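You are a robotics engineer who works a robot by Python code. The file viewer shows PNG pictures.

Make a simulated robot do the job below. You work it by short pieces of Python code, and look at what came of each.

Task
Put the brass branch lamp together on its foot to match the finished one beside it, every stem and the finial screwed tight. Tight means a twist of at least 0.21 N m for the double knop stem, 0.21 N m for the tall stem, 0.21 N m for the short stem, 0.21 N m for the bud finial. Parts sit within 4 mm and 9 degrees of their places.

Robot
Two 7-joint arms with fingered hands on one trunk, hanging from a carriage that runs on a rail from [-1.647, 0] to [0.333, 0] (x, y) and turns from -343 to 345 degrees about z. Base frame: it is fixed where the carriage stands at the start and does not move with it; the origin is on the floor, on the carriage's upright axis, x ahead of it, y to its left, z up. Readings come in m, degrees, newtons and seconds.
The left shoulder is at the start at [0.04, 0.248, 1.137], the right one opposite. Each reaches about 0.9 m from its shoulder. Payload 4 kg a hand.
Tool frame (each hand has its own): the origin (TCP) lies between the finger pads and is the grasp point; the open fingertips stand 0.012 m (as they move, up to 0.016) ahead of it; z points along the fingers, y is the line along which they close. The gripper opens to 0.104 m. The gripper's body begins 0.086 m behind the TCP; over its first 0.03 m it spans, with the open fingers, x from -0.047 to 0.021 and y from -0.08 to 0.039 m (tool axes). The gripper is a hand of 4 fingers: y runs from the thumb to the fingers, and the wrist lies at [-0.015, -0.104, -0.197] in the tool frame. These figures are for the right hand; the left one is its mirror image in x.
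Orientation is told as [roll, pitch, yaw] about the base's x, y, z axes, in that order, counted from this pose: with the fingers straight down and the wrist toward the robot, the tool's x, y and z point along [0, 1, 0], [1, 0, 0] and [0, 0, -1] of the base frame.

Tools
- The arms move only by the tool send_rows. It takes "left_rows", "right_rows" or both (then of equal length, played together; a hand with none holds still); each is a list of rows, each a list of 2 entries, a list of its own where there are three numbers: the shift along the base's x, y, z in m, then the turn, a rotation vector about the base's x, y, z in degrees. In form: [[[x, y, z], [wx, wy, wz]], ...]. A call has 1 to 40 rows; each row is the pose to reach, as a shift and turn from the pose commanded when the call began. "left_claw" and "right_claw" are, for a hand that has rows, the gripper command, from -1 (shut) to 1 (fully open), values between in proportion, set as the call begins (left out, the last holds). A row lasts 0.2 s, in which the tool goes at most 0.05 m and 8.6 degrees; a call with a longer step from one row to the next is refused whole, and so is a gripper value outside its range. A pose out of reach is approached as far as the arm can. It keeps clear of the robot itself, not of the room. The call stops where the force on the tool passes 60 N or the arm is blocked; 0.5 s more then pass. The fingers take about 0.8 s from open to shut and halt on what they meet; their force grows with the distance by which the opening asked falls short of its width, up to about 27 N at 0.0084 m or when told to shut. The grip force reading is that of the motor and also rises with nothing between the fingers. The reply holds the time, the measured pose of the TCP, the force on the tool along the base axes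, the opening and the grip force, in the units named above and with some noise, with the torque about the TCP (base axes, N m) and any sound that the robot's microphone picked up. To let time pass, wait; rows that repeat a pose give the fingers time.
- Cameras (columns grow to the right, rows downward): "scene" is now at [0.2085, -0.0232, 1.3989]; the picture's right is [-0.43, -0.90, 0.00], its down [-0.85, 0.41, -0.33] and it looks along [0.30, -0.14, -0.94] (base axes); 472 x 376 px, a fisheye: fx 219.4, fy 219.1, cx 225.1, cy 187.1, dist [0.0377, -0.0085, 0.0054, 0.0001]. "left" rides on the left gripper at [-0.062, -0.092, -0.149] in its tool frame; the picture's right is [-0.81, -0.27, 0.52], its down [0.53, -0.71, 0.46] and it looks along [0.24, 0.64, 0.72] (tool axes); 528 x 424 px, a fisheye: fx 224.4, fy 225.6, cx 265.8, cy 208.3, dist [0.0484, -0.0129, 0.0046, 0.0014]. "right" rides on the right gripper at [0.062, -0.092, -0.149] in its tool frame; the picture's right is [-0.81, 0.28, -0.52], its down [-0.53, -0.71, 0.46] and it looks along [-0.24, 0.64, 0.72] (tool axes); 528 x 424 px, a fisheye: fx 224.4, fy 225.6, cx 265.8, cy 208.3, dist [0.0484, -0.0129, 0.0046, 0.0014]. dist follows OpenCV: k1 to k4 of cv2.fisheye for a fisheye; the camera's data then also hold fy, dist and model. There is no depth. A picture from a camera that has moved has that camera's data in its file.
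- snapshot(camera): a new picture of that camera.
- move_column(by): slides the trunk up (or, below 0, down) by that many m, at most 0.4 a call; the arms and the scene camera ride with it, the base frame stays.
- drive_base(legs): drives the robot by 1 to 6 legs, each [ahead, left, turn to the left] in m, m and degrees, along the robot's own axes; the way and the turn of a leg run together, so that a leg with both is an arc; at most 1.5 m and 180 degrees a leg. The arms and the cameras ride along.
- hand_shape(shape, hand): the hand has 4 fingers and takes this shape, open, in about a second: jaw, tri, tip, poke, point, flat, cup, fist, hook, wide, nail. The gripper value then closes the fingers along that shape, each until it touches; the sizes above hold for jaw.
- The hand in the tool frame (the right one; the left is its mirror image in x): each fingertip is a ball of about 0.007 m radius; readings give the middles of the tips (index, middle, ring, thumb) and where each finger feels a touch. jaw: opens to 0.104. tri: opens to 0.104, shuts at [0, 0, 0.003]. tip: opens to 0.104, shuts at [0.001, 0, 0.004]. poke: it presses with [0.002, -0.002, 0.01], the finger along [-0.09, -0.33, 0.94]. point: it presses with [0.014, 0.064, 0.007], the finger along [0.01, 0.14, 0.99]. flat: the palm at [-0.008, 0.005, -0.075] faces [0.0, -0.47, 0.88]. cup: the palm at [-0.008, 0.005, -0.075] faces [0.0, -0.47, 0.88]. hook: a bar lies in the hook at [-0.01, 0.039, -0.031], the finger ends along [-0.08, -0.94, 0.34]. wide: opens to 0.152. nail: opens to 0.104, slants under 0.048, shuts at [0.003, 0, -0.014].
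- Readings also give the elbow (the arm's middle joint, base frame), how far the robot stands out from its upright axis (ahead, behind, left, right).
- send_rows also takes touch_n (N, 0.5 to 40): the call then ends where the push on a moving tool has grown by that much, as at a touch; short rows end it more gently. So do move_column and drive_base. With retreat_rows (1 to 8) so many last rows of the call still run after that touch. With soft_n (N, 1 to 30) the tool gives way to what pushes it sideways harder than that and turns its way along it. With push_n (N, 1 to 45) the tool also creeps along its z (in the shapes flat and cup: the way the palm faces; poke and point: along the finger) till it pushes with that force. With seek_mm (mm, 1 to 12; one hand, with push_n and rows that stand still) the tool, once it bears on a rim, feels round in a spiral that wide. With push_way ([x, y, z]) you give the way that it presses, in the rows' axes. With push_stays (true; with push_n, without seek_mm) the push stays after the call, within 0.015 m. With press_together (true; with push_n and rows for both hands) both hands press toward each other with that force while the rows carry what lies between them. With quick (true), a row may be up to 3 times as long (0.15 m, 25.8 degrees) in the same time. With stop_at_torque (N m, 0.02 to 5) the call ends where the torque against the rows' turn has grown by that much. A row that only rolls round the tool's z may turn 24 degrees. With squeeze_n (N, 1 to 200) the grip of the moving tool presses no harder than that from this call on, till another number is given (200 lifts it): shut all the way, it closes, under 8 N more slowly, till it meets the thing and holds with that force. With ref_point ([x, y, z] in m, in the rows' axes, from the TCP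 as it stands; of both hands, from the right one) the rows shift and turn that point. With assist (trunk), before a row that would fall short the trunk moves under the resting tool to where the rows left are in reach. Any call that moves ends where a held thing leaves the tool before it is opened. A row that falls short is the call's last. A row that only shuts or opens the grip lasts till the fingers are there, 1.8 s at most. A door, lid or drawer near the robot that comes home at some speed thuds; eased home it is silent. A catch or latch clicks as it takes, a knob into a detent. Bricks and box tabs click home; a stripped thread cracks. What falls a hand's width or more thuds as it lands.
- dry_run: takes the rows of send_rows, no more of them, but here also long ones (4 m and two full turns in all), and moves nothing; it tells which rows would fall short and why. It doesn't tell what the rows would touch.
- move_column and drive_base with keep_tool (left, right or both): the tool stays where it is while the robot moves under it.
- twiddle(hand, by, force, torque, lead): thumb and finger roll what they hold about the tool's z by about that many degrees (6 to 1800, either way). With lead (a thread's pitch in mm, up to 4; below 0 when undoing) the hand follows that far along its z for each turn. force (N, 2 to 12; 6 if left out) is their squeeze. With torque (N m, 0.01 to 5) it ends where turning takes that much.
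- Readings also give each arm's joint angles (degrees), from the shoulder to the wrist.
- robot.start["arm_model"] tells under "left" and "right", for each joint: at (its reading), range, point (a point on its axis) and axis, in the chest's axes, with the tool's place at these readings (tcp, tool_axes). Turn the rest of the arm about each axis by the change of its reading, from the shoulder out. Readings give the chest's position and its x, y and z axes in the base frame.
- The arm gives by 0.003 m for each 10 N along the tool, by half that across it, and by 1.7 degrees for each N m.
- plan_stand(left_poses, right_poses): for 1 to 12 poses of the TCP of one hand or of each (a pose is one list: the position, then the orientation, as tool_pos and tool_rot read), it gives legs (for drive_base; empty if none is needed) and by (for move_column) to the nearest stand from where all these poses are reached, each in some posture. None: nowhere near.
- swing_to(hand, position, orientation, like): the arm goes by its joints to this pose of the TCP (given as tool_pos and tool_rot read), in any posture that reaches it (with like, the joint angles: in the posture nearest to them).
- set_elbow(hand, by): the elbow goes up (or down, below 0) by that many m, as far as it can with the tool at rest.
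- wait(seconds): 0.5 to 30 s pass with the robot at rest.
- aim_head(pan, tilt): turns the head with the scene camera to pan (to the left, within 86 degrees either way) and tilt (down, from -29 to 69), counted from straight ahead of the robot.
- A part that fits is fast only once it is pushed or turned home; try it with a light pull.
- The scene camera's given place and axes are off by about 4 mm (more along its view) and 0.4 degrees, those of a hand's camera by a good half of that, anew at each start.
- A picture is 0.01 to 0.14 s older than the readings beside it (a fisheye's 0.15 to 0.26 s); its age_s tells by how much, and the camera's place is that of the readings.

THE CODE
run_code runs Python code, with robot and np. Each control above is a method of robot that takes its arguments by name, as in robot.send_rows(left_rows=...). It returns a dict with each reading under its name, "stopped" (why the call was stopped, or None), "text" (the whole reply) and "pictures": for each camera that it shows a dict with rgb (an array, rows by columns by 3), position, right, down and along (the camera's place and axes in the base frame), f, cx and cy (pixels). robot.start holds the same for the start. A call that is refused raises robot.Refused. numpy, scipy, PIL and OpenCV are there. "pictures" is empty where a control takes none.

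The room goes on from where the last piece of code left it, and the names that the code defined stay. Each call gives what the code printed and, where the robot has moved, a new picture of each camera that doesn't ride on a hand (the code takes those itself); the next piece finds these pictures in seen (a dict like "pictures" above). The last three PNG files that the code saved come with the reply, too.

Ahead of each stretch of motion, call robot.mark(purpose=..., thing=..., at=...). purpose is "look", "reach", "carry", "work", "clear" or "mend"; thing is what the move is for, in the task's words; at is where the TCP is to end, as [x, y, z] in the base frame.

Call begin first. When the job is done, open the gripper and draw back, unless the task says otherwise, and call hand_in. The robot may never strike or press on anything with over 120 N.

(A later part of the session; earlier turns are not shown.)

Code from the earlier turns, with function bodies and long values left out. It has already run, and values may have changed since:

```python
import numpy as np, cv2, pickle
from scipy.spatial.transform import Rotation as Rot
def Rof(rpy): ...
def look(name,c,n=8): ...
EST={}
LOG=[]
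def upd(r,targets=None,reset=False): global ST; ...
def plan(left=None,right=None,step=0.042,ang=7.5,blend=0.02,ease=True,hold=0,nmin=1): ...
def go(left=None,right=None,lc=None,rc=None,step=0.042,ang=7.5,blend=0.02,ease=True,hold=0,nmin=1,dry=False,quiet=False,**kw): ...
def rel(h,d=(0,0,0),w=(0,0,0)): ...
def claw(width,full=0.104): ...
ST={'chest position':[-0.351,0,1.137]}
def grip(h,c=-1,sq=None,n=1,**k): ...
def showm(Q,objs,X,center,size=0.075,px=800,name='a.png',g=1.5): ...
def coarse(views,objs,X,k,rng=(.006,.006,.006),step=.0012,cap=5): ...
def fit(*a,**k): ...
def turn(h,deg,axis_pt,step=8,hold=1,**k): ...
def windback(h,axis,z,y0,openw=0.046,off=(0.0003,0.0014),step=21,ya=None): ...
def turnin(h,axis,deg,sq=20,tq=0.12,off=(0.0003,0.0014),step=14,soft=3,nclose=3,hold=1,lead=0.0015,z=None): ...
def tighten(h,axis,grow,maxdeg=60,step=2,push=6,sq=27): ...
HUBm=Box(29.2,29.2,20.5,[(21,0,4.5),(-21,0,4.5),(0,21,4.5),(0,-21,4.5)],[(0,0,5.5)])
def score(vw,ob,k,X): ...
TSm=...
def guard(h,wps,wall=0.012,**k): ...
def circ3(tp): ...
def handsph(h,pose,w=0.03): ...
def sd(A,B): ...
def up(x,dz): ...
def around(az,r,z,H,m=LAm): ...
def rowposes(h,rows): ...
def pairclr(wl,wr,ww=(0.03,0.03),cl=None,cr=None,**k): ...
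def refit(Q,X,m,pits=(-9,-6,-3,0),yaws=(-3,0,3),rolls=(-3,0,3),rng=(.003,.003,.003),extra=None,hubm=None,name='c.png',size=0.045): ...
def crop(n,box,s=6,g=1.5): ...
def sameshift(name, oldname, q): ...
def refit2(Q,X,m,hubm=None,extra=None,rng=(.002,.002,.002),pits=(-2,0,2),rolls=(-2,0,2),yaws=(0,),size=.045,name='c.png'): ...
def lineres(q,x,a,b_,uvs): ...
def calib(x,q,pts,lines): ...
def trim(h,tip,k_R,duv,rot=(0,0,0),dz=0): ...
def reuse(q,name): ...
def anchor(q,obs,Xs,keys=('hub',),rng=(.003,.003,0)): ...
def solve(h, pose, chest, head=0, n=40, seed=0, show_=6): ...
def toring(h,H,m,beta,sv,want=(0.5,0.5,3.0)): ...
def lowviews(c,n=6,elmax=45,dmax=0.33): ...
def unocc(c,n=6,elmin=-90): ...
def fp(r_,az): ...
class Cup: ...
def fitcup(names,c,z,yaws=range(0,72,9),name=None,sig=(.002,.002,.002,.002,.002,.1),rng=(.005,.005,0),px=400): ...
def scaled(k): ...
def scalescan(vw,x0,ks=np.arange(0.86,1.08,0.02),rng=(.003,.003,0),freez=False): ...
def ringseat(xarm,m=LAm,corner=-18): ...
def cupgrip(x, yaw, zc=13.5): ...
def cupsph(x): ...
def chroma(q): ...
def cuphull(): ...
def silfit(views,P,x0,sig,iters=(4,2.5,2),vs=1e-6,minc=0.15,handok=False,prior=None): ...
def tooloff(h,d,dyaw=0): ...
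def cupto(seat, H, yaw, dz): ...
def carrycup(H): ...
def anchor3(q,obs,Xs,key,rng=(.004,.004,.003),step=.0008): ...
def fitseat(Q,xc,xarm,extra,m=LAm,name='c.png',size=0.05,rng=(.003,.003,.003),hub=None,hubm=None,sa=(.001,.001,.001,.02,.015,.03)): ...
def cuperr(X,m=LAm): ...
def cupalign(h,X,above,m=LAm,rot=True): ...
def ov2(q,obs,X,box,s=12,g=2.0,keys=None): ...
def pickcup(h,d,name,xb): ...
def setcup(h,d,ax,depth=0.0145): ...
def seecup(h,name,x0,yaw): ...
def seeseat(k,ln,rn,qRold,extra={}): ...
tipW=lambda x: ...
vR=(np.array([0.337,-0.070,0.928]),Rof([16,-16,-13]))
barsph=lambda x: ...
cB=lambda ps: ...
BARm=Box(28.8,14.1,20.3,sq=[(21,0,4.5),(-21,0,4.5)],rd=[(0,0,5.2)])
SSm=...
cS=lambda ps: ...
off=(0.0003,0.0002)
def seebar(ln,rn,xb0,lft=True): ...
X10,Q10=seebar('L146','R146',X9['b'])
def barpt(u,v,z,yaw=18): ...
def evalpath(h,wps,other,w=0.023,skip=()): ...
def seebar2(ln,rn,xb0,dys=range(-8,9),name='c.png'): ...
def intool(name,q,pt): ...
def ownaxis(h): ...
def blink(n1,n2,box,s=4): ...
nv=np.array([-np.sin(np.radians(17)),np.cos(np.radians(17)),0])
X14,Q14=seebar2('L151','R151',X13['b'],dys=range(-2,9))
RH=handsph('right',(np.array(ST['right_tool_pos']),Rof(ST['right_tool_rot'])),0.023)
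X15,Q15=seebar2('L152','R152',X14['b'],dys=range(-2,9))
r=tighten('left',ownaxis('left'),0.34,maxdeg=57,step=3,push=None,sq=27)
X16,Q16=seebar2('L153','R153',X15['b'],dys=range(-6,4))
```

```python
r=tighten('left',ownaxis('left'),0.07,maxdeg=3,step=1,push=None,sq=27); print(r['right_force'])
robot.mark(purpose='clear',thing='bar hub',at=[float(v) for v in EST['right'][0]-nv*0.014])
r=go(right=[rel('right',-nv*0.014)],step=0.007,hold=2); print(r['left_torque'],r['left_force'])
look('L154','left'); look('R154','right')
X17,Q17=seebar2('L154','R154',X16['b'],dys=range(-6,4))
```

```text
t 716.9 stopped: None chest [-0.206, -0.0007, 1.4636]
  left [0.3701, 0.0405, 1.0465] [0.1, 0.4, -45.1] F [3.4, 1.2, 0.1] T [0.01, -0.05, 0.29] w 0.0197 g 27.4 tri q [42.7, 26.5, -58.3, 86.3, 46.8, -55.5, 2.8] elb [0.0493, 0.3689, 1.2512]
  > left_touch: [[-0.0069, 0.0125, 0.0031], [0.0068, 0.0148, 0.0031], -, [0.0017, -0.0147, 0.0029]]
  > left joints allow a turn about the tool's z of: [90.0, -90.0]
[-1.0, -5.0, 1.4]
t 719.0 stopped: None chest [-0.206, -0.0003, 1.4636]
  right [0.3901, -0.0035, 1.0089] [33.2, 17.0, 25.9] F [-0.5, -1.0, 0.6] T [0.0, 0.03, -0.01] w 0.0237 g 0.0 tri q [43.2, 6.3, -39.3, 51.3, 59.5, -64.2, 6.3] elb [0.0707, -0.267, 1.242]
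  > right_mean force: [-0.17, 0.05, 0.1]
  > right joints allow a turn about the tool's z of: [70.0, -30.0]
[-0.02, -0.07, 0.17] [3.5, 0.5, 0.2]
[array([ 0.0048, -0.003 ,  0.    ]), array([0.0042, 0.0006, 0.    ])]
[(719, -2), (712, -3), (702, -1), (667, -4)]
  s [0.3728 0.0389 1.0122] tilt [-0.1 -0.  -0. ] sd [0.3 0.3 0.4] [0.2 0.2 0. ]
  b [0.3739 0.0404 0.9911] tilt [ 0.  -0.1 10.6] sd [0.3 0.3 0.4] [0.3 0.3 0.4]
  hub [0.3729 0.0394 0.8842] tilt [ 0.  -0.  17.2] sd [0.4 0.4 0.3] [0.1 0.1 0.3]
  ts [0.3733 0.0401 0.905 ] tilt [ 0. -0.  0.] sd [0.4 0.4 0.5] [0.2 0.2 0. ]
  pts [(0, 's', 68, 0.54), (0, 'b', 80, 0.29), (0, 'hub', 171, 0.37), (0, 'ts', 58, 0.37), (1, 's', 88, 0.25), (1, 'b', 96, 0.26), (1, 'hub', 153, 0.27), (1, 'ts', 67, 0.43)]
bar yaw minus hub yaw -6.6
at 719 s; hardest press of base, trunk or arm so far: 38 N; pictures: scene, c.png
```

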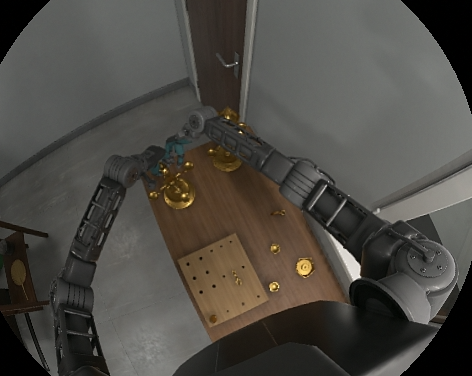

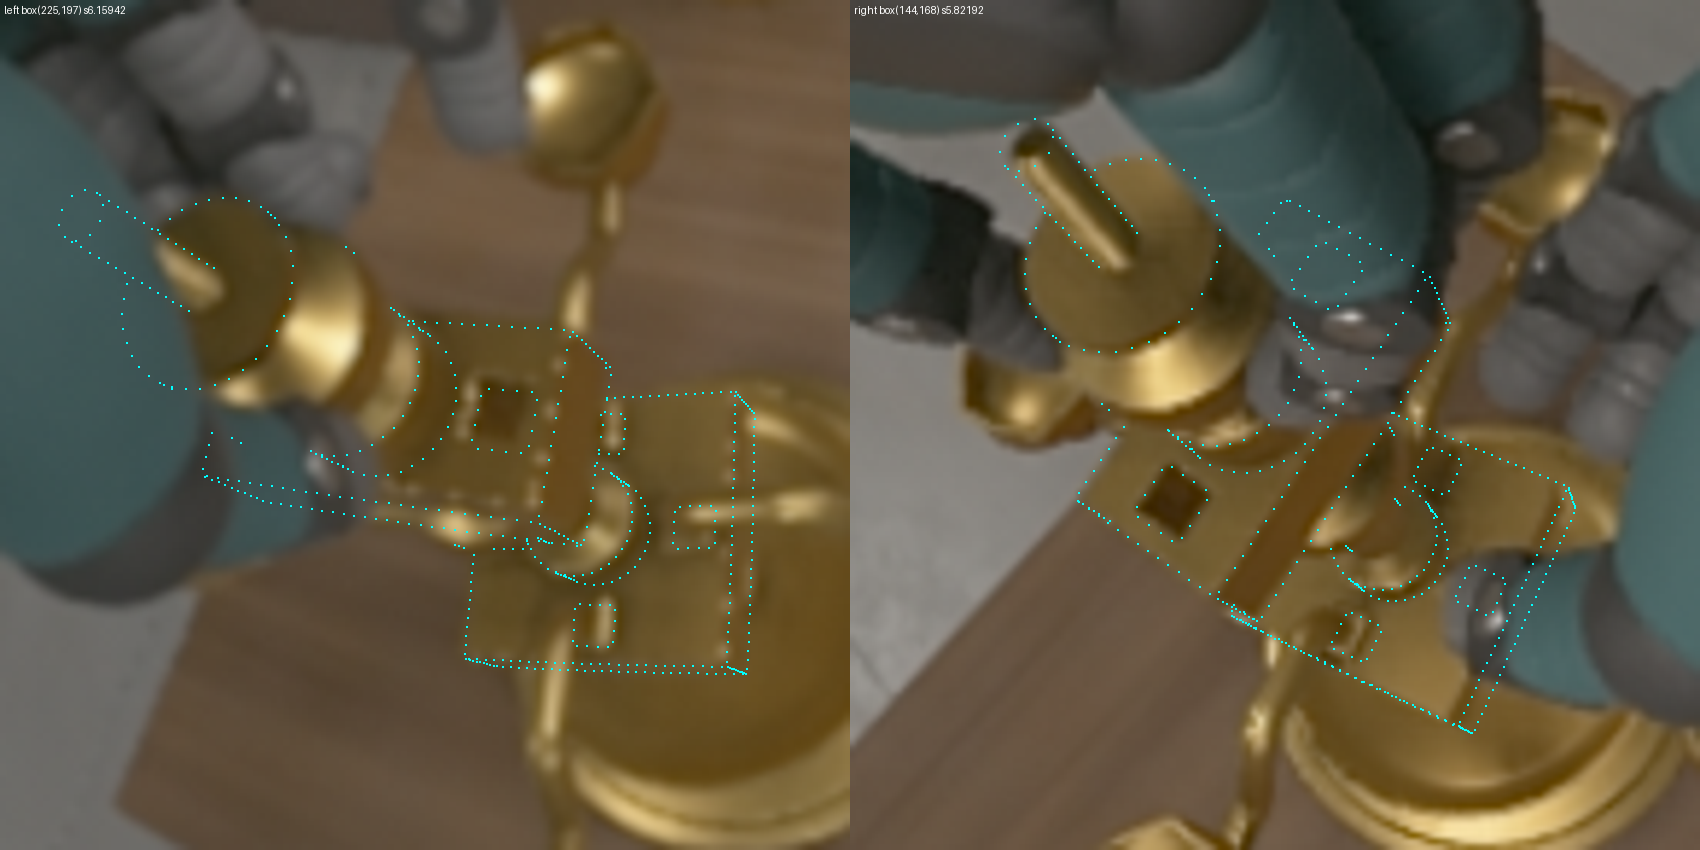

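```python
for r in LOG:
    t=r['clock']
    if 672<t or 280<t<312 or 203<t<211:
        print(round(t,1),'L',np.round(r['left_tool_pos'],4),round(r['left_tool_rot'][2],1),'F',r['left_force'],'T',r['left_torque'],'w',r['left_width'],r['left_finger_force'],'RF',r['right_force'],(r['stopped'] or '')[:20])
r=robot.wait(seconds=0.5); upd(r); print(r['text'])
```

```text
205.3 L [0.3702 0.04   0.8626] 8.2 F [0.8, -1.5, -0.8] T [0.18, -0.17, 0.15] w 0.0194 19.8 RF [-0.2, 0.1, 0.8] stopped in row 8 (le
207.9 L [0.3705 0.0403 0.8622] -0.6 F [-1.5, -1.9, -0.1] T [0.2, -0.35, 0.27] w 0.0185 27.3 RF [0.1, -0.3, -0.7] stopped in row 7 (le
209.3 L [0.3706 0.0403 0.862 ] -3.7 F [-1.1, -1.4, 0.6] T [0.11, -0.26, 0.28] w 0.0186 27.2 RF [-0.2, 0.4, 0.7] stopped in row 3 (le
209.8 L [0.3704 0.04   0.862 ] -3.7 F [-1.5, -1.2, 0.4] T [0.12, -0.31, 0.28] w 0.0185 27.1 RF [0.9, -0.5, 0.2] 
210.7 L [0.3712 0.0402 0.8638] -4.0 F [-0.3, -0.2, -0.8] T [-0.02, 0.0, 0.0] w 0.0505 0.0 RF [-0.4, -0.2, 1.7] 
284.1 L [0.369  0.0405 0.9748] -114.0 F [-5.0, 0.1, 2.1] T [-0.01, 0.03, 0.01] w 0.0217 20.6 RF [-0.1, -0.1, 0.2] 
288.6 L [0.3725 0.0387 0.9766] 66.0 F [-0.4, -0.8, -0.4] T [-0.01, -0.02, 0.03] w 0.0464 0.1 RF [0.3, 0.5, 0.6] 
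293.6 L [0.3688 0.0398 0.9743] -114.4 F [-7.9, 1.0, 3.0] T [0.0, 0.02, 0.07] w 0.0189 19.7 RF [0.8, 0.3, 0.4] 
298.5 L [0.3728 0.0405 0.9743] 66.3 F [0.1, -0.3, -0.2] T [0.03, -0.02, 0.0] w 0.046 0.1 RF [0.8, -0.1, -0.7] 
303.4 L [0.3671 0.0392 0.9741] -113.9 F [-9.3, -1.8, 1.8] T [-0.06, 0.05, 0.04] w 0.0187 19.6 RF [-0.1, -0.6, 1.7] 
308.3 L [0.3758 0.0404 0.9753] 66.4 F [0.5, 0.9, 0.7] T [-0.02, -0.03, 0.02] w 0.047 0.0 RF [-0.2, -0.4, -0.4] 
311.1 L [0.369  0.0412 0.9725] -16.9 F [-1.5, 0.1, 0.1] T [0.03, -0.06, 0.09] w 0.0222 19.6 RF [-0.5, -0.3, 0.0] stopped in row 11 (l
672.4 L [0.3704 0.0392 1.0492] -124.2 F [-4.4, 0.8, 0.1] T [-0.01, 0.07, 0.03] w 0.0191 19.8 RF [0.1, -0.4, 0.1] 
676.7 L [0.3722 0.0402 1.0458] 56.5 F [-0.1, -0.8, -0.1] T [-0.02, 0.0, 0.01] w 0.046 0.1 RF [-0.2, 0.3, -0.3] 
679.8 L [0.3714 0.0391 1.0454] -3.1 F [0.5, -1.5, 0.1] T [0.0, -0.04, 0.07] w 0.0189 20.1 RF [0.5, 0.0, -0.6] stopped in row 9 (le
682.9 L [0.3694 0.0361 1.0464] -13.9 F [-1.8, -2.1, 1.8] T [-0.01, 0.02, 0.27] w 0.0184 27.0 RF [0.1, 0.9, -0.2] stopped in row 7 (le
683.4 L [0.3693 0.036  1.0464] -13.9 F [-3.5, -2.3, 1.4] T [0.02, 0.0, 0.26] w 0.0184 27.3 RF [-0.1, 0.4, 0.0] 
686.8 L [0.3693 0.0356 1.0464] -14.0 F [-2.0, -3.5, 1.0] T [-0.01, 0.0, 0.16] w 0.018 26.8 RF [-0.8, -0.6, -0.2] 
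688.2 L [0.3703 0.0341 1.0457] 3.5 F [-0.3, -7.4, 0.1] T [-0.05, -0.07, -0.15] w 0.0167 26.9 RF [-0.4, 0.5, -1.0] 
690.5 L [0.3704 0.034  1.0456] 3.1 F [0.0, 0.8, 0.2] T [0.0, 0.0, 0.03] w 0.0468 0.1 RF [-0.2, -0.2, 0.8] 
692.1 L [0.3709 0.0429 1.0457] -27.6 F [-0.3, -0.2, -0.4] T [0.04, 0.0, 0.01] w 0.0465 0.0 RF [-0.8, -0.5, -0.5] 
692.7 L [0.3698 0.0408 1.0475] -27.5 F [1.0, -0.1, 1.0] T [-0.02, -0.02, 0.0] w 0.0465 0.0 RF [0.3, 0.3, -0.4] 
694.4 L [0.3694 0.0411 1.0474] -27.5 F [-1.4, 1.3, 0.9] T [0.02, 0.01, 0.0] w 0.0231 14.1 RF [0.8, -0.5, 0.3] 
696.0 L [0.3693 0.0411 1.0477] 2.5 F [-1.6, 1.0, 1.3] T [-0.02, -0.02, -0.09] w 0.0201 22.2 RF [0.2, -0.5, 0.9] 
697.8 L [0.3686 0.0402 1.0475] 2.5 F [0.1, 1.2, 1.0] T [-0.02, 0.01, -0.02] w 0.0199 21.8 RF [-1.0, -1.2, 0.0] stopped in row 6 (ri
703.5 L [0.3688 0.0399 1.0474] 2.5 F [-1.2, 1.7, 0.1] T [0.0, 0.02, 0.04] w 0.0217 15.2 RF [2.8, -3.0, -0.2] 
705.7 L [0.3702 0.0392 1.0461] 14.5 F [0.8, 1.6, 0.3] T [0.04, -0.03, -0.07] w 0.0205 21.6 RF [1.0, -4.0, 0.1] 
711.8 L [0.3705 0.0407 1.0467] -42.2 F [0.4, 3.2, 0.1] T [0.05, -0.02, 0.29] w 0.019 27.1 RF [0.7, -4.7, -0.2] 
716.9 L [0.3701 0.0405 1.0465] -45.1 F [3.4, 1.2, 0.1] T [0.01, -0.05, 0.29] w 0.0197 27.4 RF [-1.0, -5.0, 1.4] 
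719.0 L [0.37   0.0404 1.0465] -45.3 F [3.5, 0.5, 0.2] T [-0.02, -0.07, 0.17] w 0.0196 27.8 RF [-0.5, -1.0, 0.6] 
clock: 719.5
left_tool_pos: [0.3698, 0.0395, 1.0457]
left_tool_rot: [0.0, 0.4, -45.5]
left_force: [2.2, -1.3, 0.1]
left_mean force: [2.85, -0.28, 0.1]
left_torque: [-0.06, -0.05, 0.07]
left_width: 0.0197
left_finger_force: 27.5
left_shape: tri
left_fingertips: [[-0.0078, 0.0166, 0.0027], [0.0106, 0.0161, 0.0042], [0.0249, -0.0043, -0.0655], [0.0022, -0.0187, 0.0031]]
left_touch: [[-0.0065, 0.0138, 0.0035], [0.0081, 0.014, 0.0038], -, [0.0019, -0.0147, 0.0029]]
left_joint angles: [42.7, 26.4, -58.4, 86.2, 47.2, -55.3, 2.4]
left_elbow: [0.0511, 0.3676, 1.2516]
right_tool_pos: [0.3899, -0.0038, 1.0087]
right_tool_rot: [33.2, 17.0, 25.9]
right_force: [-0.7, -0.2, -0.3]
right_mean force: [0.19, -0.15, -0.04]
right_torque: [0.0, 0.01, -0.01]
right_width: 0.0237
right_finger_force: 0.1
right_shape: tri
right_fingertips: [[0.0093, 0.0179, 0.0045], [-0.0084, 0.019, 0.0036], [-0.0253, -0.0062, -0.0558], [0.0001, -0.0194, 0.0027]]
right_joint angles: [43.2, 6.3, -39.3, 51.2, 59.5, -64.2, 6.3]
right_elbow: [0.0707, -0.267, 1.242]
trunk travel left (down, up): [-0.585, 0.178]
robot x, y, heading: [-0.2072, -0.0029, -0.2]
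stands out: [0.678, 0.094, 0.451, 0.345]
chest position: [-0.2061, -0.0004, 1.4636]
chest axes: [[1.0, -0.0061, 0.0002], [0.0061, 1.0, -0.0002], [-0.0002, 0.0002, 1.0]]
head pan, tilt: [-25.6, 70.7]
hardest press of base, trunk or arm so far: 38 N
stops so far: 1
at 720 s; hardest press of base, trunk or arm so far: 38 N; pictures: scene
```

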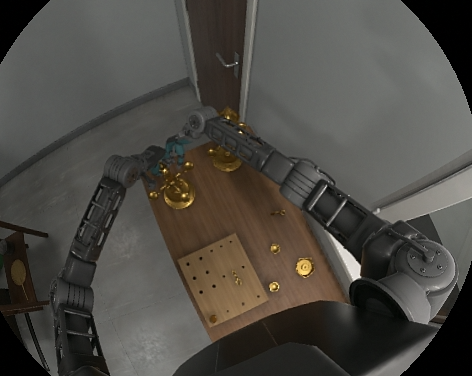

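```python
robot.mark(purpose='mend',thing='ease the short stem to free the bar hub',at=[float(v) for v in EST['left'][0]])
r=turn('left',14,ownaxis('left'),step=5,hold=0,squeeze_n=27); print(circ3(r['left_fingertips']))
look('R155','right',n=4)
r=turn('left',44,ownaxis('left'),step=8,hold=1,squeeze_n=24); print(circ3(r['left_fingertips']))
look('L156','left'); look('R156','right')
X18,Q18=seebar2('L156','R156',X17['b'],dys=range(0,12))
def baronly(n,qref,nref,X,dys=range(-4,12)):
    q=sameshift(n,nref,qref); ob={'s':SSm,'b':BARm,'hub':HUBm}; Xs={k:X[k] for k in ob}; q=anchor3(q,ob,Xs,'s',rng=(.002,.002,0),step=.0005); bs=[]
    for dy in dys:
        Xt=dict(Xs); Xt['b']=X['b']+[0,0,0,0,0,np.radians(dy)]; Xt=coarse([q],ob,Xt,'b',rng=(.001,.001,0),step=.0005); bs.append((score([q],ob,'b',Xt),round(np.degrees(Xt['b'][5]),1)))
    bs.sort(reverse=True); print(n,[(round(a),b) for a,b in bs[:3]])
for n in('R154','R155','R156'): baronly(n,Q17[1],'R154',X17)
```

```text
t 720.7 stopped: None chest [-0.2061, -0.0005, 1.4636]
  left [0.3699, 0.039, 1.0458] [0.2, 0.1, -31.7] F [2.5, -3.0, -0.4] T [-0.03, -0.05, -0.11] w 0.0187 g 27.0 tri q [39.8, 25.0, -56.9, 89.5, 33.2, -59.2, 20.9] elb [0.0417, 0.3547, 1.241]
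  > left_touch: [[-0.0071, 0.0132, 0.0033], [0.0055, 0.0142, 0.0041], -, [0.004, -0.0154, 0.0028]]
  > left joints allow a turn about the tool's z of: [100.0, -90.0]
(array([-0.5, -0.7]), np.float64(19.3))
t 722.7 stopped: None chest [-0.2066, -0.0006, 1.4632]
  left [0.3693, 0.0418, 1.0475] [0.0, 0.3, 12.4] F [1.9, 1.8, -0.4] T [0.0, 0.01, 0.0] w 0.019 g 24.7 tri q [35.6, 14.0, -53.9, 88.4, 3.5, -83.0, 64.1] elb [0.0357, 0.3029, 1.2148]
  > left_touch: [[-0.0068, 0.0143, 0.004], [0.0068, 0.0119, 0.0042], -, [-0.0035, -0.0149, 0.0029]]
  > left joints allow a turn about the tool's z of: [150.0, -50.0]
(array([-2.1,  0.5]), np.float64(19.0))
[array([-0.0042,  0.006 ,  0.    ]), array([0.003 , 0.0006, 0.    ])]
[(726, 1), (704, 2), (683, 0), (678, 3)]
  s [0.3733 0.0395 1.0123] tilt [-0.  -0.1 -0. ] sd [0.3 0.3 0.4] [0.2 0.2 0. ]
  b [0.3738 0.0407 0.9911] tilt [ 0.2 -0.1 11.2] sd [0.3 0.4 0.4] [0.3 0.3 0.3]
  hub [0.3725 0.0392 0.8841] tilt [ 0.   0.  17.4] sd [0.4 0.4 0.3] [0.1 0.1 0.3]
  ts [0.3727 0.0397 0.9048] tilt [-0. -0. -0.] sd [0.4 0.4 0.5] [0.2 0.2 0. ]
  pts [(0, 's', 72, 0.39), (0, 'b', 81, 0.45), (0, 'hub', 138, 0.38), (0, 'ts', 39, 0.38), (1, 's', 118, 0.27), (1, 'b', 120, 0.18), (1, 'hub', 160, 0.22), (1, 'ts', 58, 0.39)]
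bar yaw minus hub yaw -6.2
R154 [(456, np.float64(12.6)), (435, np.float64(13.6)), (429, np.float64(11.6))]
R155 [(484, np.float64(11.6)), (466, np.float64(12.6)), (447, np.float64(13.6))]
R156 [(544, np.float64(11.6)), (540, np.float64(12.6)), (520, np.float64(13.6))]
at 723 s; hardest press of base, trunk or arm so far: 38 N; pictures: scene, c.png
```

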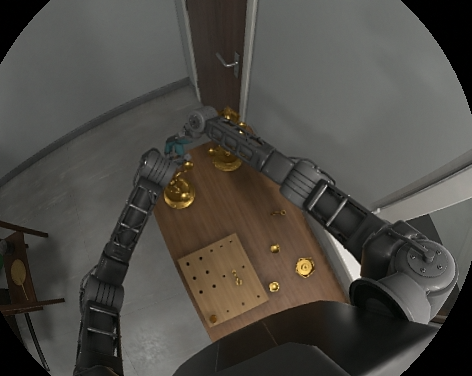

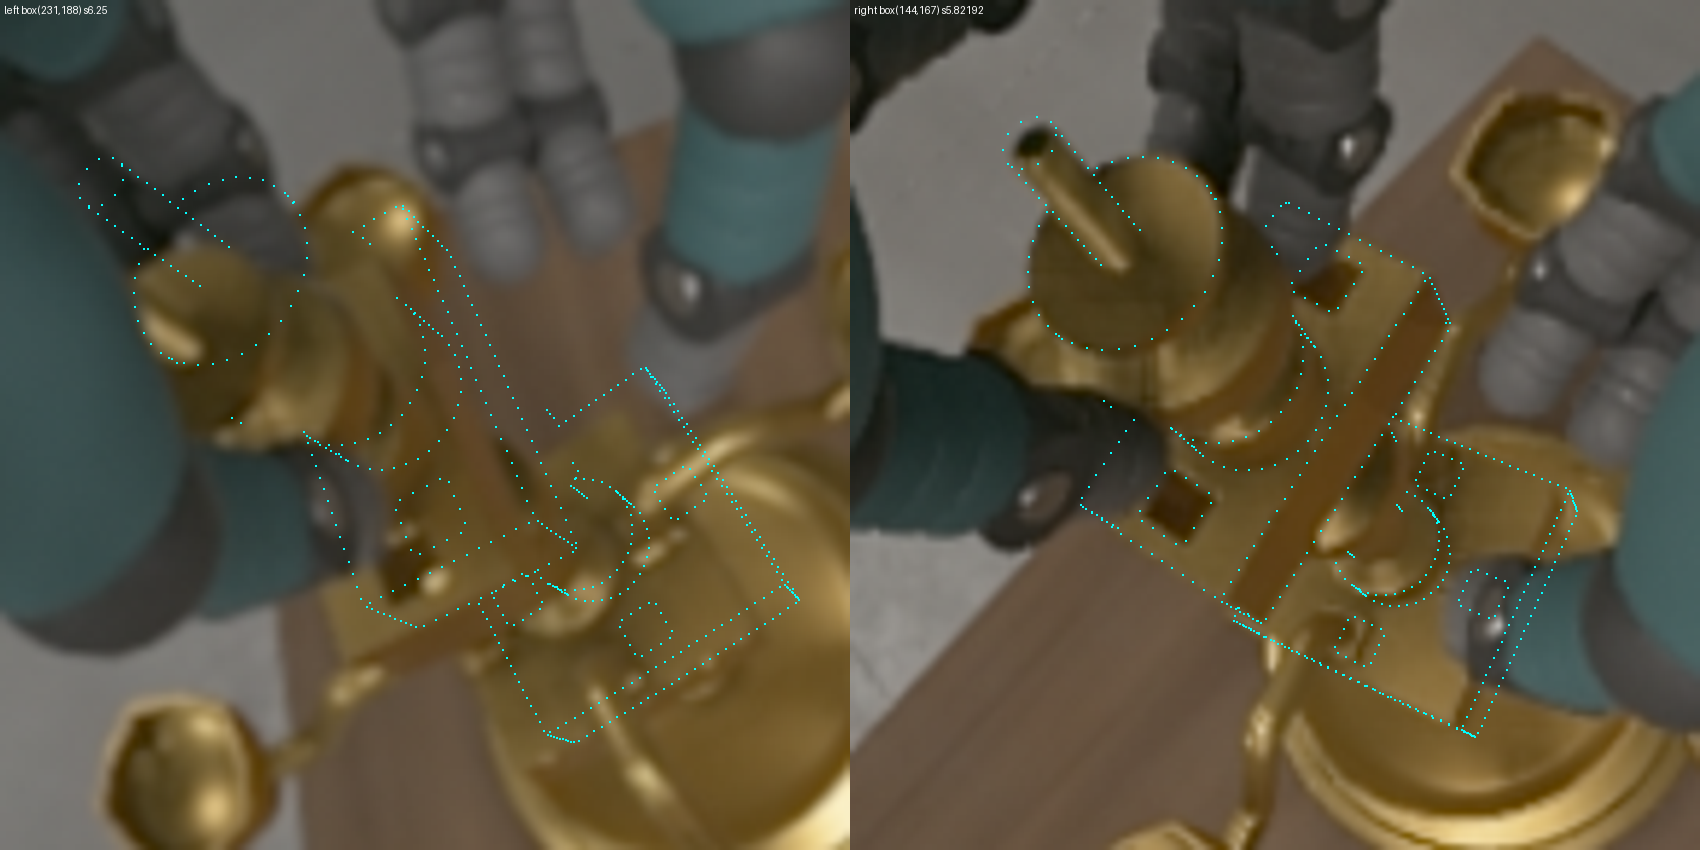

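```python
def barball(xb,yaw,u=0.0215):
    R=Rot.from_rotvec([0,0,yaw],degrees=True).as_matrix(); return np.array([xb[0],xb[1],1.002])+R@[u,-0.0141-0.0078,0]
tipI=np.array([0.0088,0.0181,0.0042]); Rr=EST['right'][1]
d1=Rr@(intool('R156',Q18[1],barball(X18['b'],11.4))-tipI); d2=Rr@(intool('R156',Q18[1],barball(X18['b'],24.0))-tipI); print(d1,d2)
d1[2]=d2[2]=0
robot.mark(purpose='mend',thing='turn the bar hub ahead by what the stem drags it',at=[float(v) for v in EST['right'][0]+d2])
r=go(right=[rel('right',d1),rel('right',d2)],step=0.004,blend=0.001,hold=2,touch_n=6)
look('R157','right')
def seebarR(n,qref,nref,X,dys=range(-4,16),name='c.png'):
    q=sameshift(n,nref,qref); ob={'s':SSm,'b':BARm,'hub':HUBm,'ts':TSm}; Xs={k:X[k] for k in ob}; q=anchor3(q,ob,Xs,'s',rng=(.003,.003,0),step=.0005); bs=[]
    for dy in dys:
        Xt=dict(Xs); Xt['b']=X['b']+[0,0,0,0,0,np.radians(dy)]; Xt=coarse([q],ob,Xt,'b',rng=(.0015,.0015,0),step=.0005); bs.append((score([q],ob,'b',Xt),dy,Xt['b']))
    bs.sort(key=lambda t:-t[0]); Xs['b']=bs[0][2]
    X2,Q2=fit([q],ob,Xs,{'s':[.0003,.0003,.0002,.003,.003],'b':[.001,.001,.0002,.003,.003,.04],'hub':[.0007,.0007,.0003,.002,.002,.02],'ts':[.0007,.0007,.0005,.003,.003]},ws=(2,1.5,1.2),vs=(.001,.15),skiphand=False)
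    showm(Q2,ob,X2,np.array([0.3728,0.0396,0.995]),size=0.07,px=850,name=name); print('bar yaw minus hub yaw',round(np.degrees(X2['b'][5]-X2['hub'][5]),1)); return X2,Q2[0]
X19,q19=seebarR('R157',Q18[1],'R156',X18)
```

```text
[-0.0046  0.0101 -0.0012] [-0.0014  0.016  -0.0012]
t 725.4 stopped: stopped in row 8 (right hand): the force on the tool changed by as much as was asked; the commanded pose now lies on the row's line, as far along as the tool got chest [-0.2073, -0.0003, 1.4618]
  right [0.3892, 0.0074, 1.0067] [32.9, 17.1, 25.7] F [-0.6, -4.7, 0.6] T [-0.02, -0.02, -0.04] w 0.0227 g 0.0 tri q [43.5, 5.1, -39.8, 50.7, 58.4, -63.9, 7.7] elb [0.0724, -0.2578, 1.2429]
  > right_mean force: [0.0, -4.99, -0.62]
  > right_touch: [[0.0129, 0.0202, 0.0119], -, -, -]
  > right joints allow a turn about the tool's z of: [70.0, -30.0]
  > stopped in row 8 (right hand): the force on the tool changed by as much as was asked; the commanded pose now lies on the row's line, as far along as the tool got
  s [0.3732 0.0396 1.0124] tilt [-0.  -0.2 -0. ] sd [0.3 0.3 0.2] [0.2 0.1 0. ]
  b [0.3737 0.0412 0.991 ] tilt [ 0.2 -0.1 12.1] sd [0.3 0.3 0.2] [0.2 0.2 0.4]
  hub [0.3725 0.0392 0.8841] tilt [ 0.   0.  17.1] sd [0.4 0.4 0.3] [0.1 0.1 0.4]
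  ts [0.3733 0.0395 0.9049] tilt [-0. -0. -0.] sd [0.4 0.5 0.5] [0.2 0.2 0. ]
  pts [(0, 's', 114, 0.3), (0, 'b', 108, 0.27), (0, 'hub', 136, 0.23), (0, 'ts', 46, 0.35)]
bar yaw minus hub yaw -5.0
at 726 s; hardest press of base, trunk or arm so far: 38 N; pictures: scene, c.png
```

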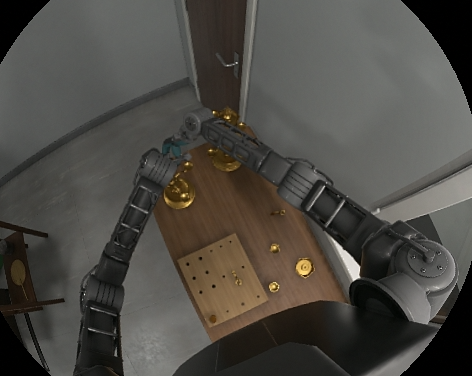

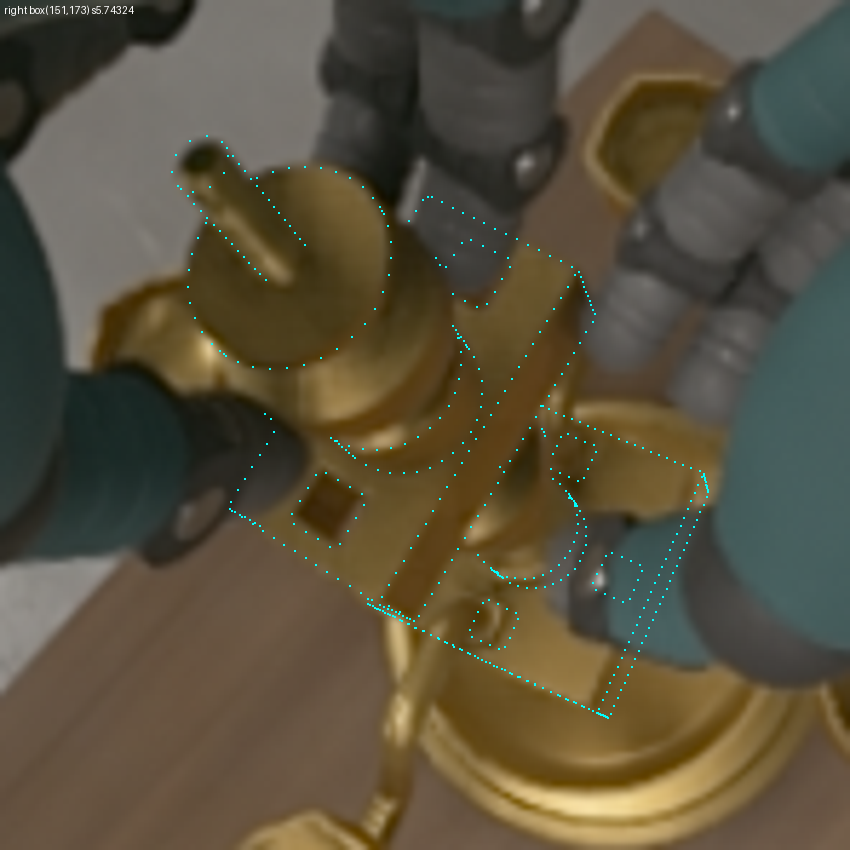

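```python
robot.mark(purpose='mend',thing='ease the short stem further to free the bar hub',at=[0.3705,0.040,1.047])
go(right=[rel('right',-nv*0.002)],quiet=True)
axL=ownaxis('left'); print(axL, EST['left'][0])
r=grip('left',claw(0.041),n=2)
Rt=Rof([0,0,-48]); t=(np.array([axL[0],axL[1],1.047])-Rt@[0.0003,0.0002,0],Rt)
r=go(left=[t],ang=8.2,hold=0,quiet=True)
r=grip('left',-1,sq=20,n=3); c,rad=circ3(r['left_fingertips']); print(c,rad)
r=turn('left',60,ownaxis('left'),step=8,hold=1,squeeze_n=20); print(circ3(r['left_fingertips']), r['right_force'])
```

```text
[0.3708 0.0401] [0.3698 0.0417 1.047 ]
t 727.7 stopped: None chest [-0.2073, 0.0001, 1.4618]
  left [0.3693, 0.041, 1.0471] [-0.1, 0.3, 12.6] F [-0.6, -0.3, 0.7] T [-0.02, 0.01, -0.01] w 0.0418 g 0.1 tri q [35.5, 14.0, -53.9, 88.5, 3.4, -83.1, 64.2] elb [0.0379, 0.3018, 1.2107]
  > left_mean force: [0.57, -0.85, 0.12]
  > left joints allow a turn about the tool's z of: [150.0, -40.0]
  tips [[-0.0093, 0.027, 0.0036], [0.0079, 0.0287, 0.0034], [0.0249, -0.0065, -0.0561], [-0.0006, -0.0286, 0.0029]]
t 732.0 stopped: None chest [-0.2075, 0.0002, 1.4622]
  left [0.3704, 0.042, 1.0469] [0.2, -0.1, -47.9] F [-1.4, 0.3, 0.8] T [0.0, 0.03, 0.0] w 0.0225 g 13.6 tri q [43.5, 26.9, -58.8, 85.9, 49.7, -54.6, -0.9] elb [0.0531, 0.3699, 1.2549]
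  > left_mean force: [-0.21, 0.22, 0.06]
  > left_touch: [[-0.0073, 0.0137, 0.0046], [0.0076, 0.0141, 0.0042], -, [0.0002, -0.0137, 0.0032]]
  > left joints allow a turn about the tool's z of: [90.0, -100.0]
  tips [[-0.0083, 0.0177, 0.0034], [0.0093, 0.0181, 0.0039], [0.0254, -0.0059, -0.0642], [-0.0002, -0.018, 0.0037]]
[0.9 1. ] 19.0
t 734.1 stopped: None chest [-0.2077, -0.0004, 1.4623]
  left [0.37, 0.0407, 1.0473] [-0.2, -0.1, 12.2] F [-2.8, 2.0, 0.5] T [0.02, -0.01, -0.02] w 0.0208 g 20.1 tri q [35.5, 13.8, -54.0, 88.4, 2.9, -82.7, 64.2] elb [0.0376, 0.2981, 1.2131]
  > left_touch: [[-0.0058, 0.0138, 0.0036], [0.0055, 0.0137, 0.0042], -, [-0.0003, -0.0152, 0.0027]]
  > left joints allow a turn about the tool's z of: [150.0, -40.0]
(array([-0.8, -0. ]), np.float64(19.4)) [0.5, -0.9, -0.4]
at 734 s; hardest press of base, trunk or arm so far: 38 N; pictures: scene
```

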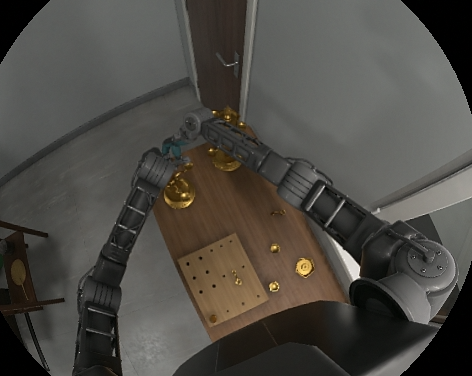

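```python
look('R158','right')
X20,q20=seebarR('R158',q19,'R157',X19,dys=range(-3,8),name='b.png')
Rr=EST['right'][1]; y0=np.degrees(X20['b'][5])
d1=Rr@(intool('R158',q20,barball(X20['b'],y0))-tipI); d2=Rr@(intool('R158',q20,barball(X20['b'],24.0))-tipI); print(d1,d2)
d1[2]=d2[2]=0
robot.mark(purpose='mend',thing='turn the bar hub ahead by what the stem drags it',at=[float(v) for v in EST['right'][0]+d2])
r=go(right=[rel('right',d2)],step=0.002,hold=2,touch_n=5)
look('R159','right')
X21,q21=seebarR('R159',q20,'R158',X20)
```

```text
s [0.3732 0.0396 1.0124] tilt [ 0.  -0.2  0. ] sd [0.3 0.3 0.2] [0.2 0.1 0. ]
  b [0.3735 0.0411 0.991 ] tilt [ 0.2 -0.1 15.8] sd [0.3 0.3 0.2] [0.2 0.2 0.4]
  hub [0.3723 0.0393 0.8842] tilt [ 0.   0.  17.7] sd [0.4 0.4 0.3] [0.1 0.1 0.3]
  ts [0.3735 0.0398 0.9049] tilt [-0. -0. -0.] sd [0.4 0.5 0.5] [0.2 0.2 0. ]
  pts [(0, 's', 113, 0.41), (0, 'b', 128, 0.23), (0, 'hub', 143, 0.22), (0, 'ts', 40, 0.33)]
bar yaw minus hub yaw -1.9
[-0.003   0.0002  0.0001] [-0.0011  0.0042  0.0001]
t 735.4 stopped: None chest [-0.2076, -0.0003, 1.4623]
  right [0.389, 0.0132, 1.0054] [33.0, 17.2, 25.7] F [-0.1, -0.9, -0.2] T [0.01, -0.01, 0.01] w 0.0238 g 0.1 tri q [43.6, 4.7, -39.9, 50.4, 58.3, -63.6, 7.7] elb [0.0725, -0.2573, 1.2429]
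  > right_mean force: [0.57, -0.3, -0.23]
  > right_touch: [[0.0132, 0.0188, 0.0128], -, -, -]
  > right joints allow a turn about the tool's z of: [70.0, -30.0]
  s [0.3732 0.0397 1.0124] tilt [ 0.  -0.2  0. ] sd [0.3 0.3 0.2] [0.2 0.1 0. ]
  b [0.373  0.0421 0.991 ] tilt [ 0.2 -0.1 22.4] sd [0.3 0.3 0.2] [0.2 0.2 0.4]
  hub [0.3724 0.0395 0.8842] tilt [ 0.   0.  17.5] sd [0.4 0.4 0.3] [0.1 0.1 0.4]
  ts [0.3736 0.0394 0.9048] tilt [ 0. -0.  0.] sd [0.4 0.5 0.5] [0.2 0.2 0. ]
  pts [(0, 's', 118, 0.36), (0, 'b', 126, 0.36), (0, 'hub', 133, 0.25), (0, 'ts', 35, 0.24)]
bar yaw minus hub yaw 4.9
at 736 s; hardest press of base, trunk or arm so far: 38 N; pictures: scene, b.png, c.png
```

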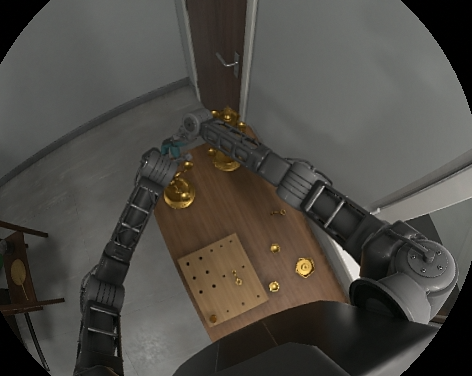

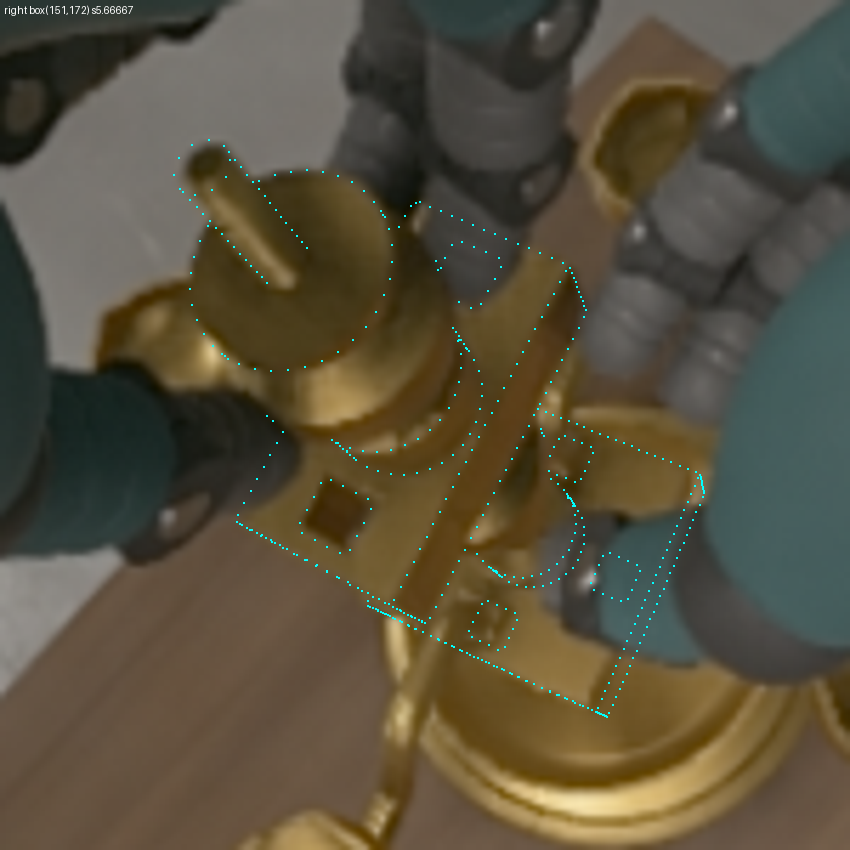

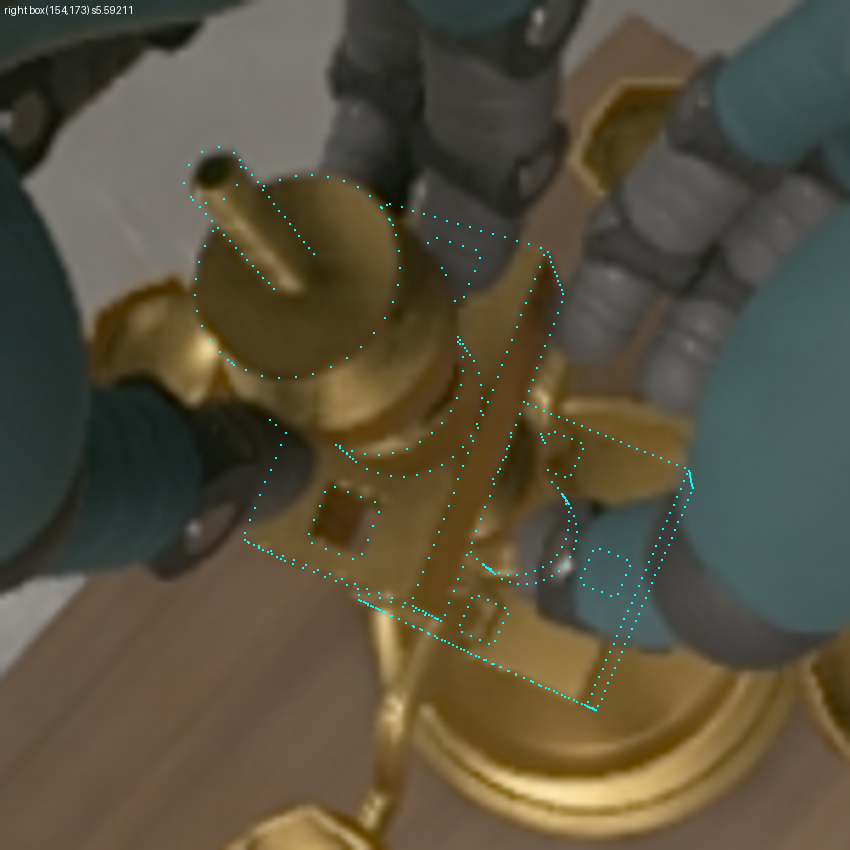

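```python
r=go(right=[rel('right',np.array([np.cos(np.radians(75)),np.sin(np.radians(75)),0])*0.0012)],hold=2)
look('R160','right')
X22,q22=seebarR('R160',q21,'R159',X21,dys=range(-3,7))
```

```text
t 737.8 stopped: None chest [-0.2077, -0.0003, 1.4623]
  right [0.3883, 0.0138, 1.0056] [33.1, 17.2, 25.9] F [0.3, -0.5, -0.7] T [0.01, -0.03, 0.0] w 0.0238 g 0.0 tri q [43.7, 4.5, -40.0, 50.2, 58.2, -63.5, 7.7] elb [0.0748, -0.2558, 1.2451]
  > right_mean force: [0.43, -0.49, -0.31]
  > right_touch: [[0.013, 0.0194, 0.0117], -, -, -]
  > right joints allow a turn about the tool's z of: [70.0, -30.0]
  s [0.3732 0.0398 1.0124] tilt [ 0.1 -0.2  0. ] sd [0.3 0.3 0.2] [0.2 0.1 0. ]
  b [0.3726 0.0424 0.991 ] tilt [ 0.2 -0.1 24.1] sd [0.3 0.3 0.2] [0.2 0.2 0.4]
  hub [0.3722 0.0395 0.8842] tilt [ 0.  0. 17.] sd [0.4 0.4 0.3] [0.1 0.1 0.4]
  ts [0.3739 0.0393 0.9048] tilt [ 0. -0. -0.] sd [0.4 0.5 0.5] [0.2 0.2 0. ]
  pts [(0, 's', 117, 0.32), (0, 'b', 119, 0.31), (0, 'hub', 133, 0.23), (0, 'ts', 37, 0.3)]
bar yaw minus hub yaw 7.1
at 738 s; hardest press of base, trunk or arm so far: 38 N; pictures: scene, c.png
```

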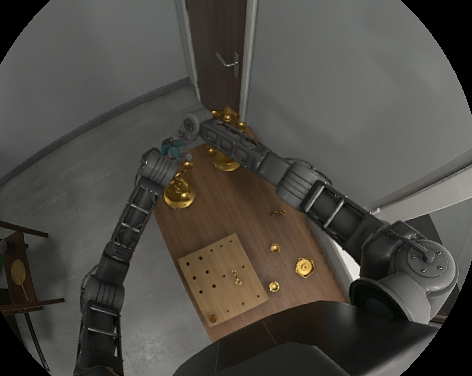

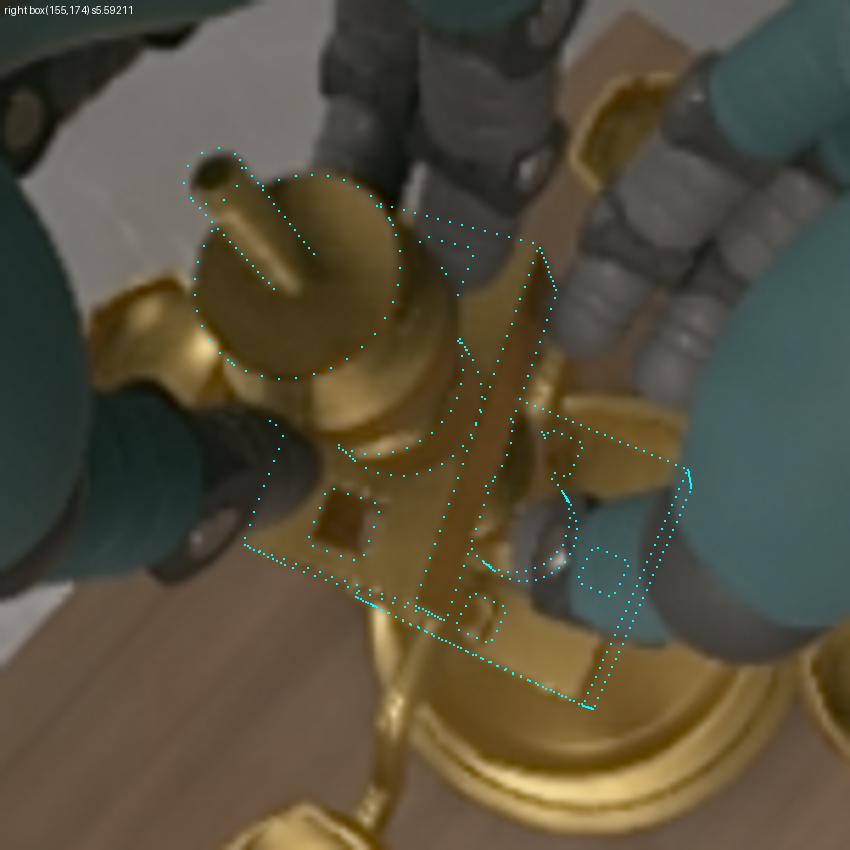

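```python
LH0=handsph('left',EST['left'],0.021)
wr=[rel('right',-nv*0.02),(np.array([0.35,-0.067,0.971]),Rof([20,11,-5])),vR]
print(evalpath('right',wr,LH0,skip=('bar','ss'))); guard('right',wr)
rows,tg=plan(None,wr); r=robot.dry_run(**rows); print(r['text'][:30]); assert 'every row' in r['text']
```

```text
(array([0.0361, 0.1875, 0.0413]), array([ 0.0125, -0.0114]))
right clr [0.036 0.188 0.041] q [  8.  14. -41.  87. -28. -43.  77.] elb [-0.102 -0.31   1.149] margin j2 28 min|j6| 43
every row is in reach
right fi
at 739 s; hardest press of base, trunk or arm so far: 38 N; pictures: scene
```

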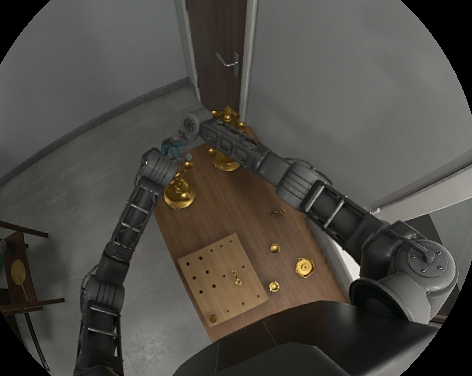

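```python
robot.mark(purpose='clear',thing='bar hub',at=[float(v) for v in wr[0][0]])
go(right=[wr[0]],step=0.012,quiet=True)
robot.mark(purpose='work',thing='screw the short stem in',at=[float(v) for v in EST['left'][0]])
r=turn('left',-52,ownaxis('left'),step=11,hold=0,stop_at_torque=0.15)
LH0=handsph('left',EST['left'],0.021); wr=wr[1:]
cl,oo=evalpath('right',wr,LH0,skip=('bar','ss')); print(cl,oo); guard('right',wr)
assert oo.min()>0.01
robot.mark(purpose='clear',thing='bar hub',at=[float(v) for v in vR[0]])
r=go(right=wr,step=0.03,ang=7,hold=1)
```

```text
t 742.0 stopped: None chest [-0.2077, -0.0003, 1.4627]
  left [0.3709, 0.0401, 1.0471] [0.3, -0.2, -39.5] F [-2.4, 2.1, 0.4] T [0.0, 0.0, 0.04] w 0.0211 g 20.5 tri q [41.9, 26.4, -58.3, 87.9, 41.3, -55.9, 10.8] elb [0.05, 0.368, 1.2508]
  > left_touch: [[-0.0063, 0.0146, 0.0041], [0.0067, 0.0131, 0.0037], -, [-0.0004, -0.0152, 0.0032]]
  > left joints allow a turn about the tool's z of: [90.0, -100.0]
[0.0365 0.1875 0.0421] [0.022  0.0283]
right clr [0.037 0.188 0.042] q [  8.  14. -41.  86. -29. -43.  77.] elb [-0.103 -0.31   1.149] margin j2 29 min|j6| 43
t 744.6 stopped: None chest [-0.2077, -0.0003, 1.4625]
  right [0.3372, -0.0715, 0.9284] [16.0, -15.9, -13.2] F [0.1, 0.3, -0.6] T [0.0, 0.02, 0.01] w 0.024 g 0.1 tri q [8.4, 14.8, -41.7, 86.2, -28.1, -43.4, 77.4] elb [-0.1009, -0.3134, 1.152]
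  > right joints allow a turn about the tool's z of: [50.0, -340.0]
at 745 s; hardest press of base, trunk or arm so far: 38 N; pictures: scene
```

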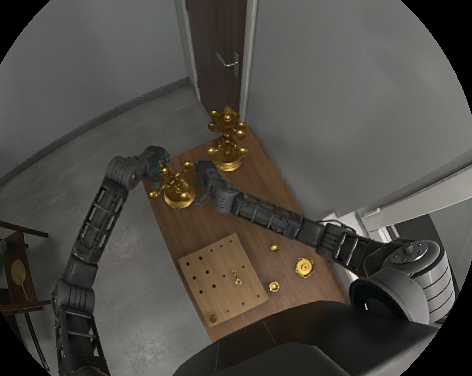

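```python
robot.mark(purpose='work',thing='screw the short stem tight',at=[0.3707,0.040,1.0465])
axS=np.array([0.3706,0.0400])
r=windback('left',axS,1.0468,56,off=off)
r=turnin('left',axS,-120,sq=24,tq=.15,off=off,step=9,soft=None,z=1.0468); print(circ3(r['left_fingertips']))
look('L161','left'); look('R161','right')
qRv=sameshift('R161','R146',Q10[1])
X23,Q23=seebar('L161','R161',np.array([0.373,0.041,0.9915,0,0,np.radians(22)]))
```

```text
t 752.1 stopped: stopped in row 10 (left hand): the torque grew by the amount asked; the commanded pose is now the measured one chest [-0.2075, -0.0004, 1.4622]
  left [0.3705, 0.0398, 1.0463] [0.0, 0.3, 12.5] F [0.3, -0.4, -0.5] T [-0.02, 0.04, 0.11] w 0.0212 g 23.8 tri q [36.9, 14.3, -55.6, 87.9, 4.5, -82.8, 65.5] elb [0.0426, 0.3042, 1.2157]
  > left_touch: [[-0.0087, 0.0133, 0.003], [0.0071, 0.0144, 0.0038], -, [-0.0019, -0.0149, 0.003]]
  > left joints allow a turn about the tool's z of: [150.0, -100.0]
  > stopped in row 10 (left hand): the torque grew by the amount asked; the commanded pose is now the measured one
(array([0.1, 0.2]), np.float64(19.6))
[(735, 4), (708, 5), (690, 1), (675, 0)]
  s [0.373  0.0384 1.0124] tilt [-0.1 -0.   0. ] sd [0.4 0.3 0.3] [0.2 0.3 0. ]
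  b [0.3738 0.0418 0.9912] tilt [ 0.2  0.  26.5] sd [0.3 0.3 0.3] [0.3 0.3 0.3]
  hub [0.3726 0.0398 0.8843] tilt [ 0.  -0.  17.9] sd [0.3 0.2 0.3] [0.1 0.1 0.2]
  ts [0.3733 0.0387 0.9049] tilt [ 0.1  0.  -0. ] sd [0.3 0.3 0.4] [0.2 0.2 0. ]
  pts [(0, 's', 58, 0.33), (0, 'b', 103, 0.46), (0, 'hub', 208, 0.35), (0, 'ts', 64, 0.47), (1, 's', 60, 0.3), (1, 'b', 99, 0.23), (1, 'hub', 194, 0.31), (1, 'ts', 109, 0.25)]
bar yaw minus hub yaw 8.6
at 752 s; hardest press of base, trunk or arm so far: 38 N; pictures: scene, c.png
```

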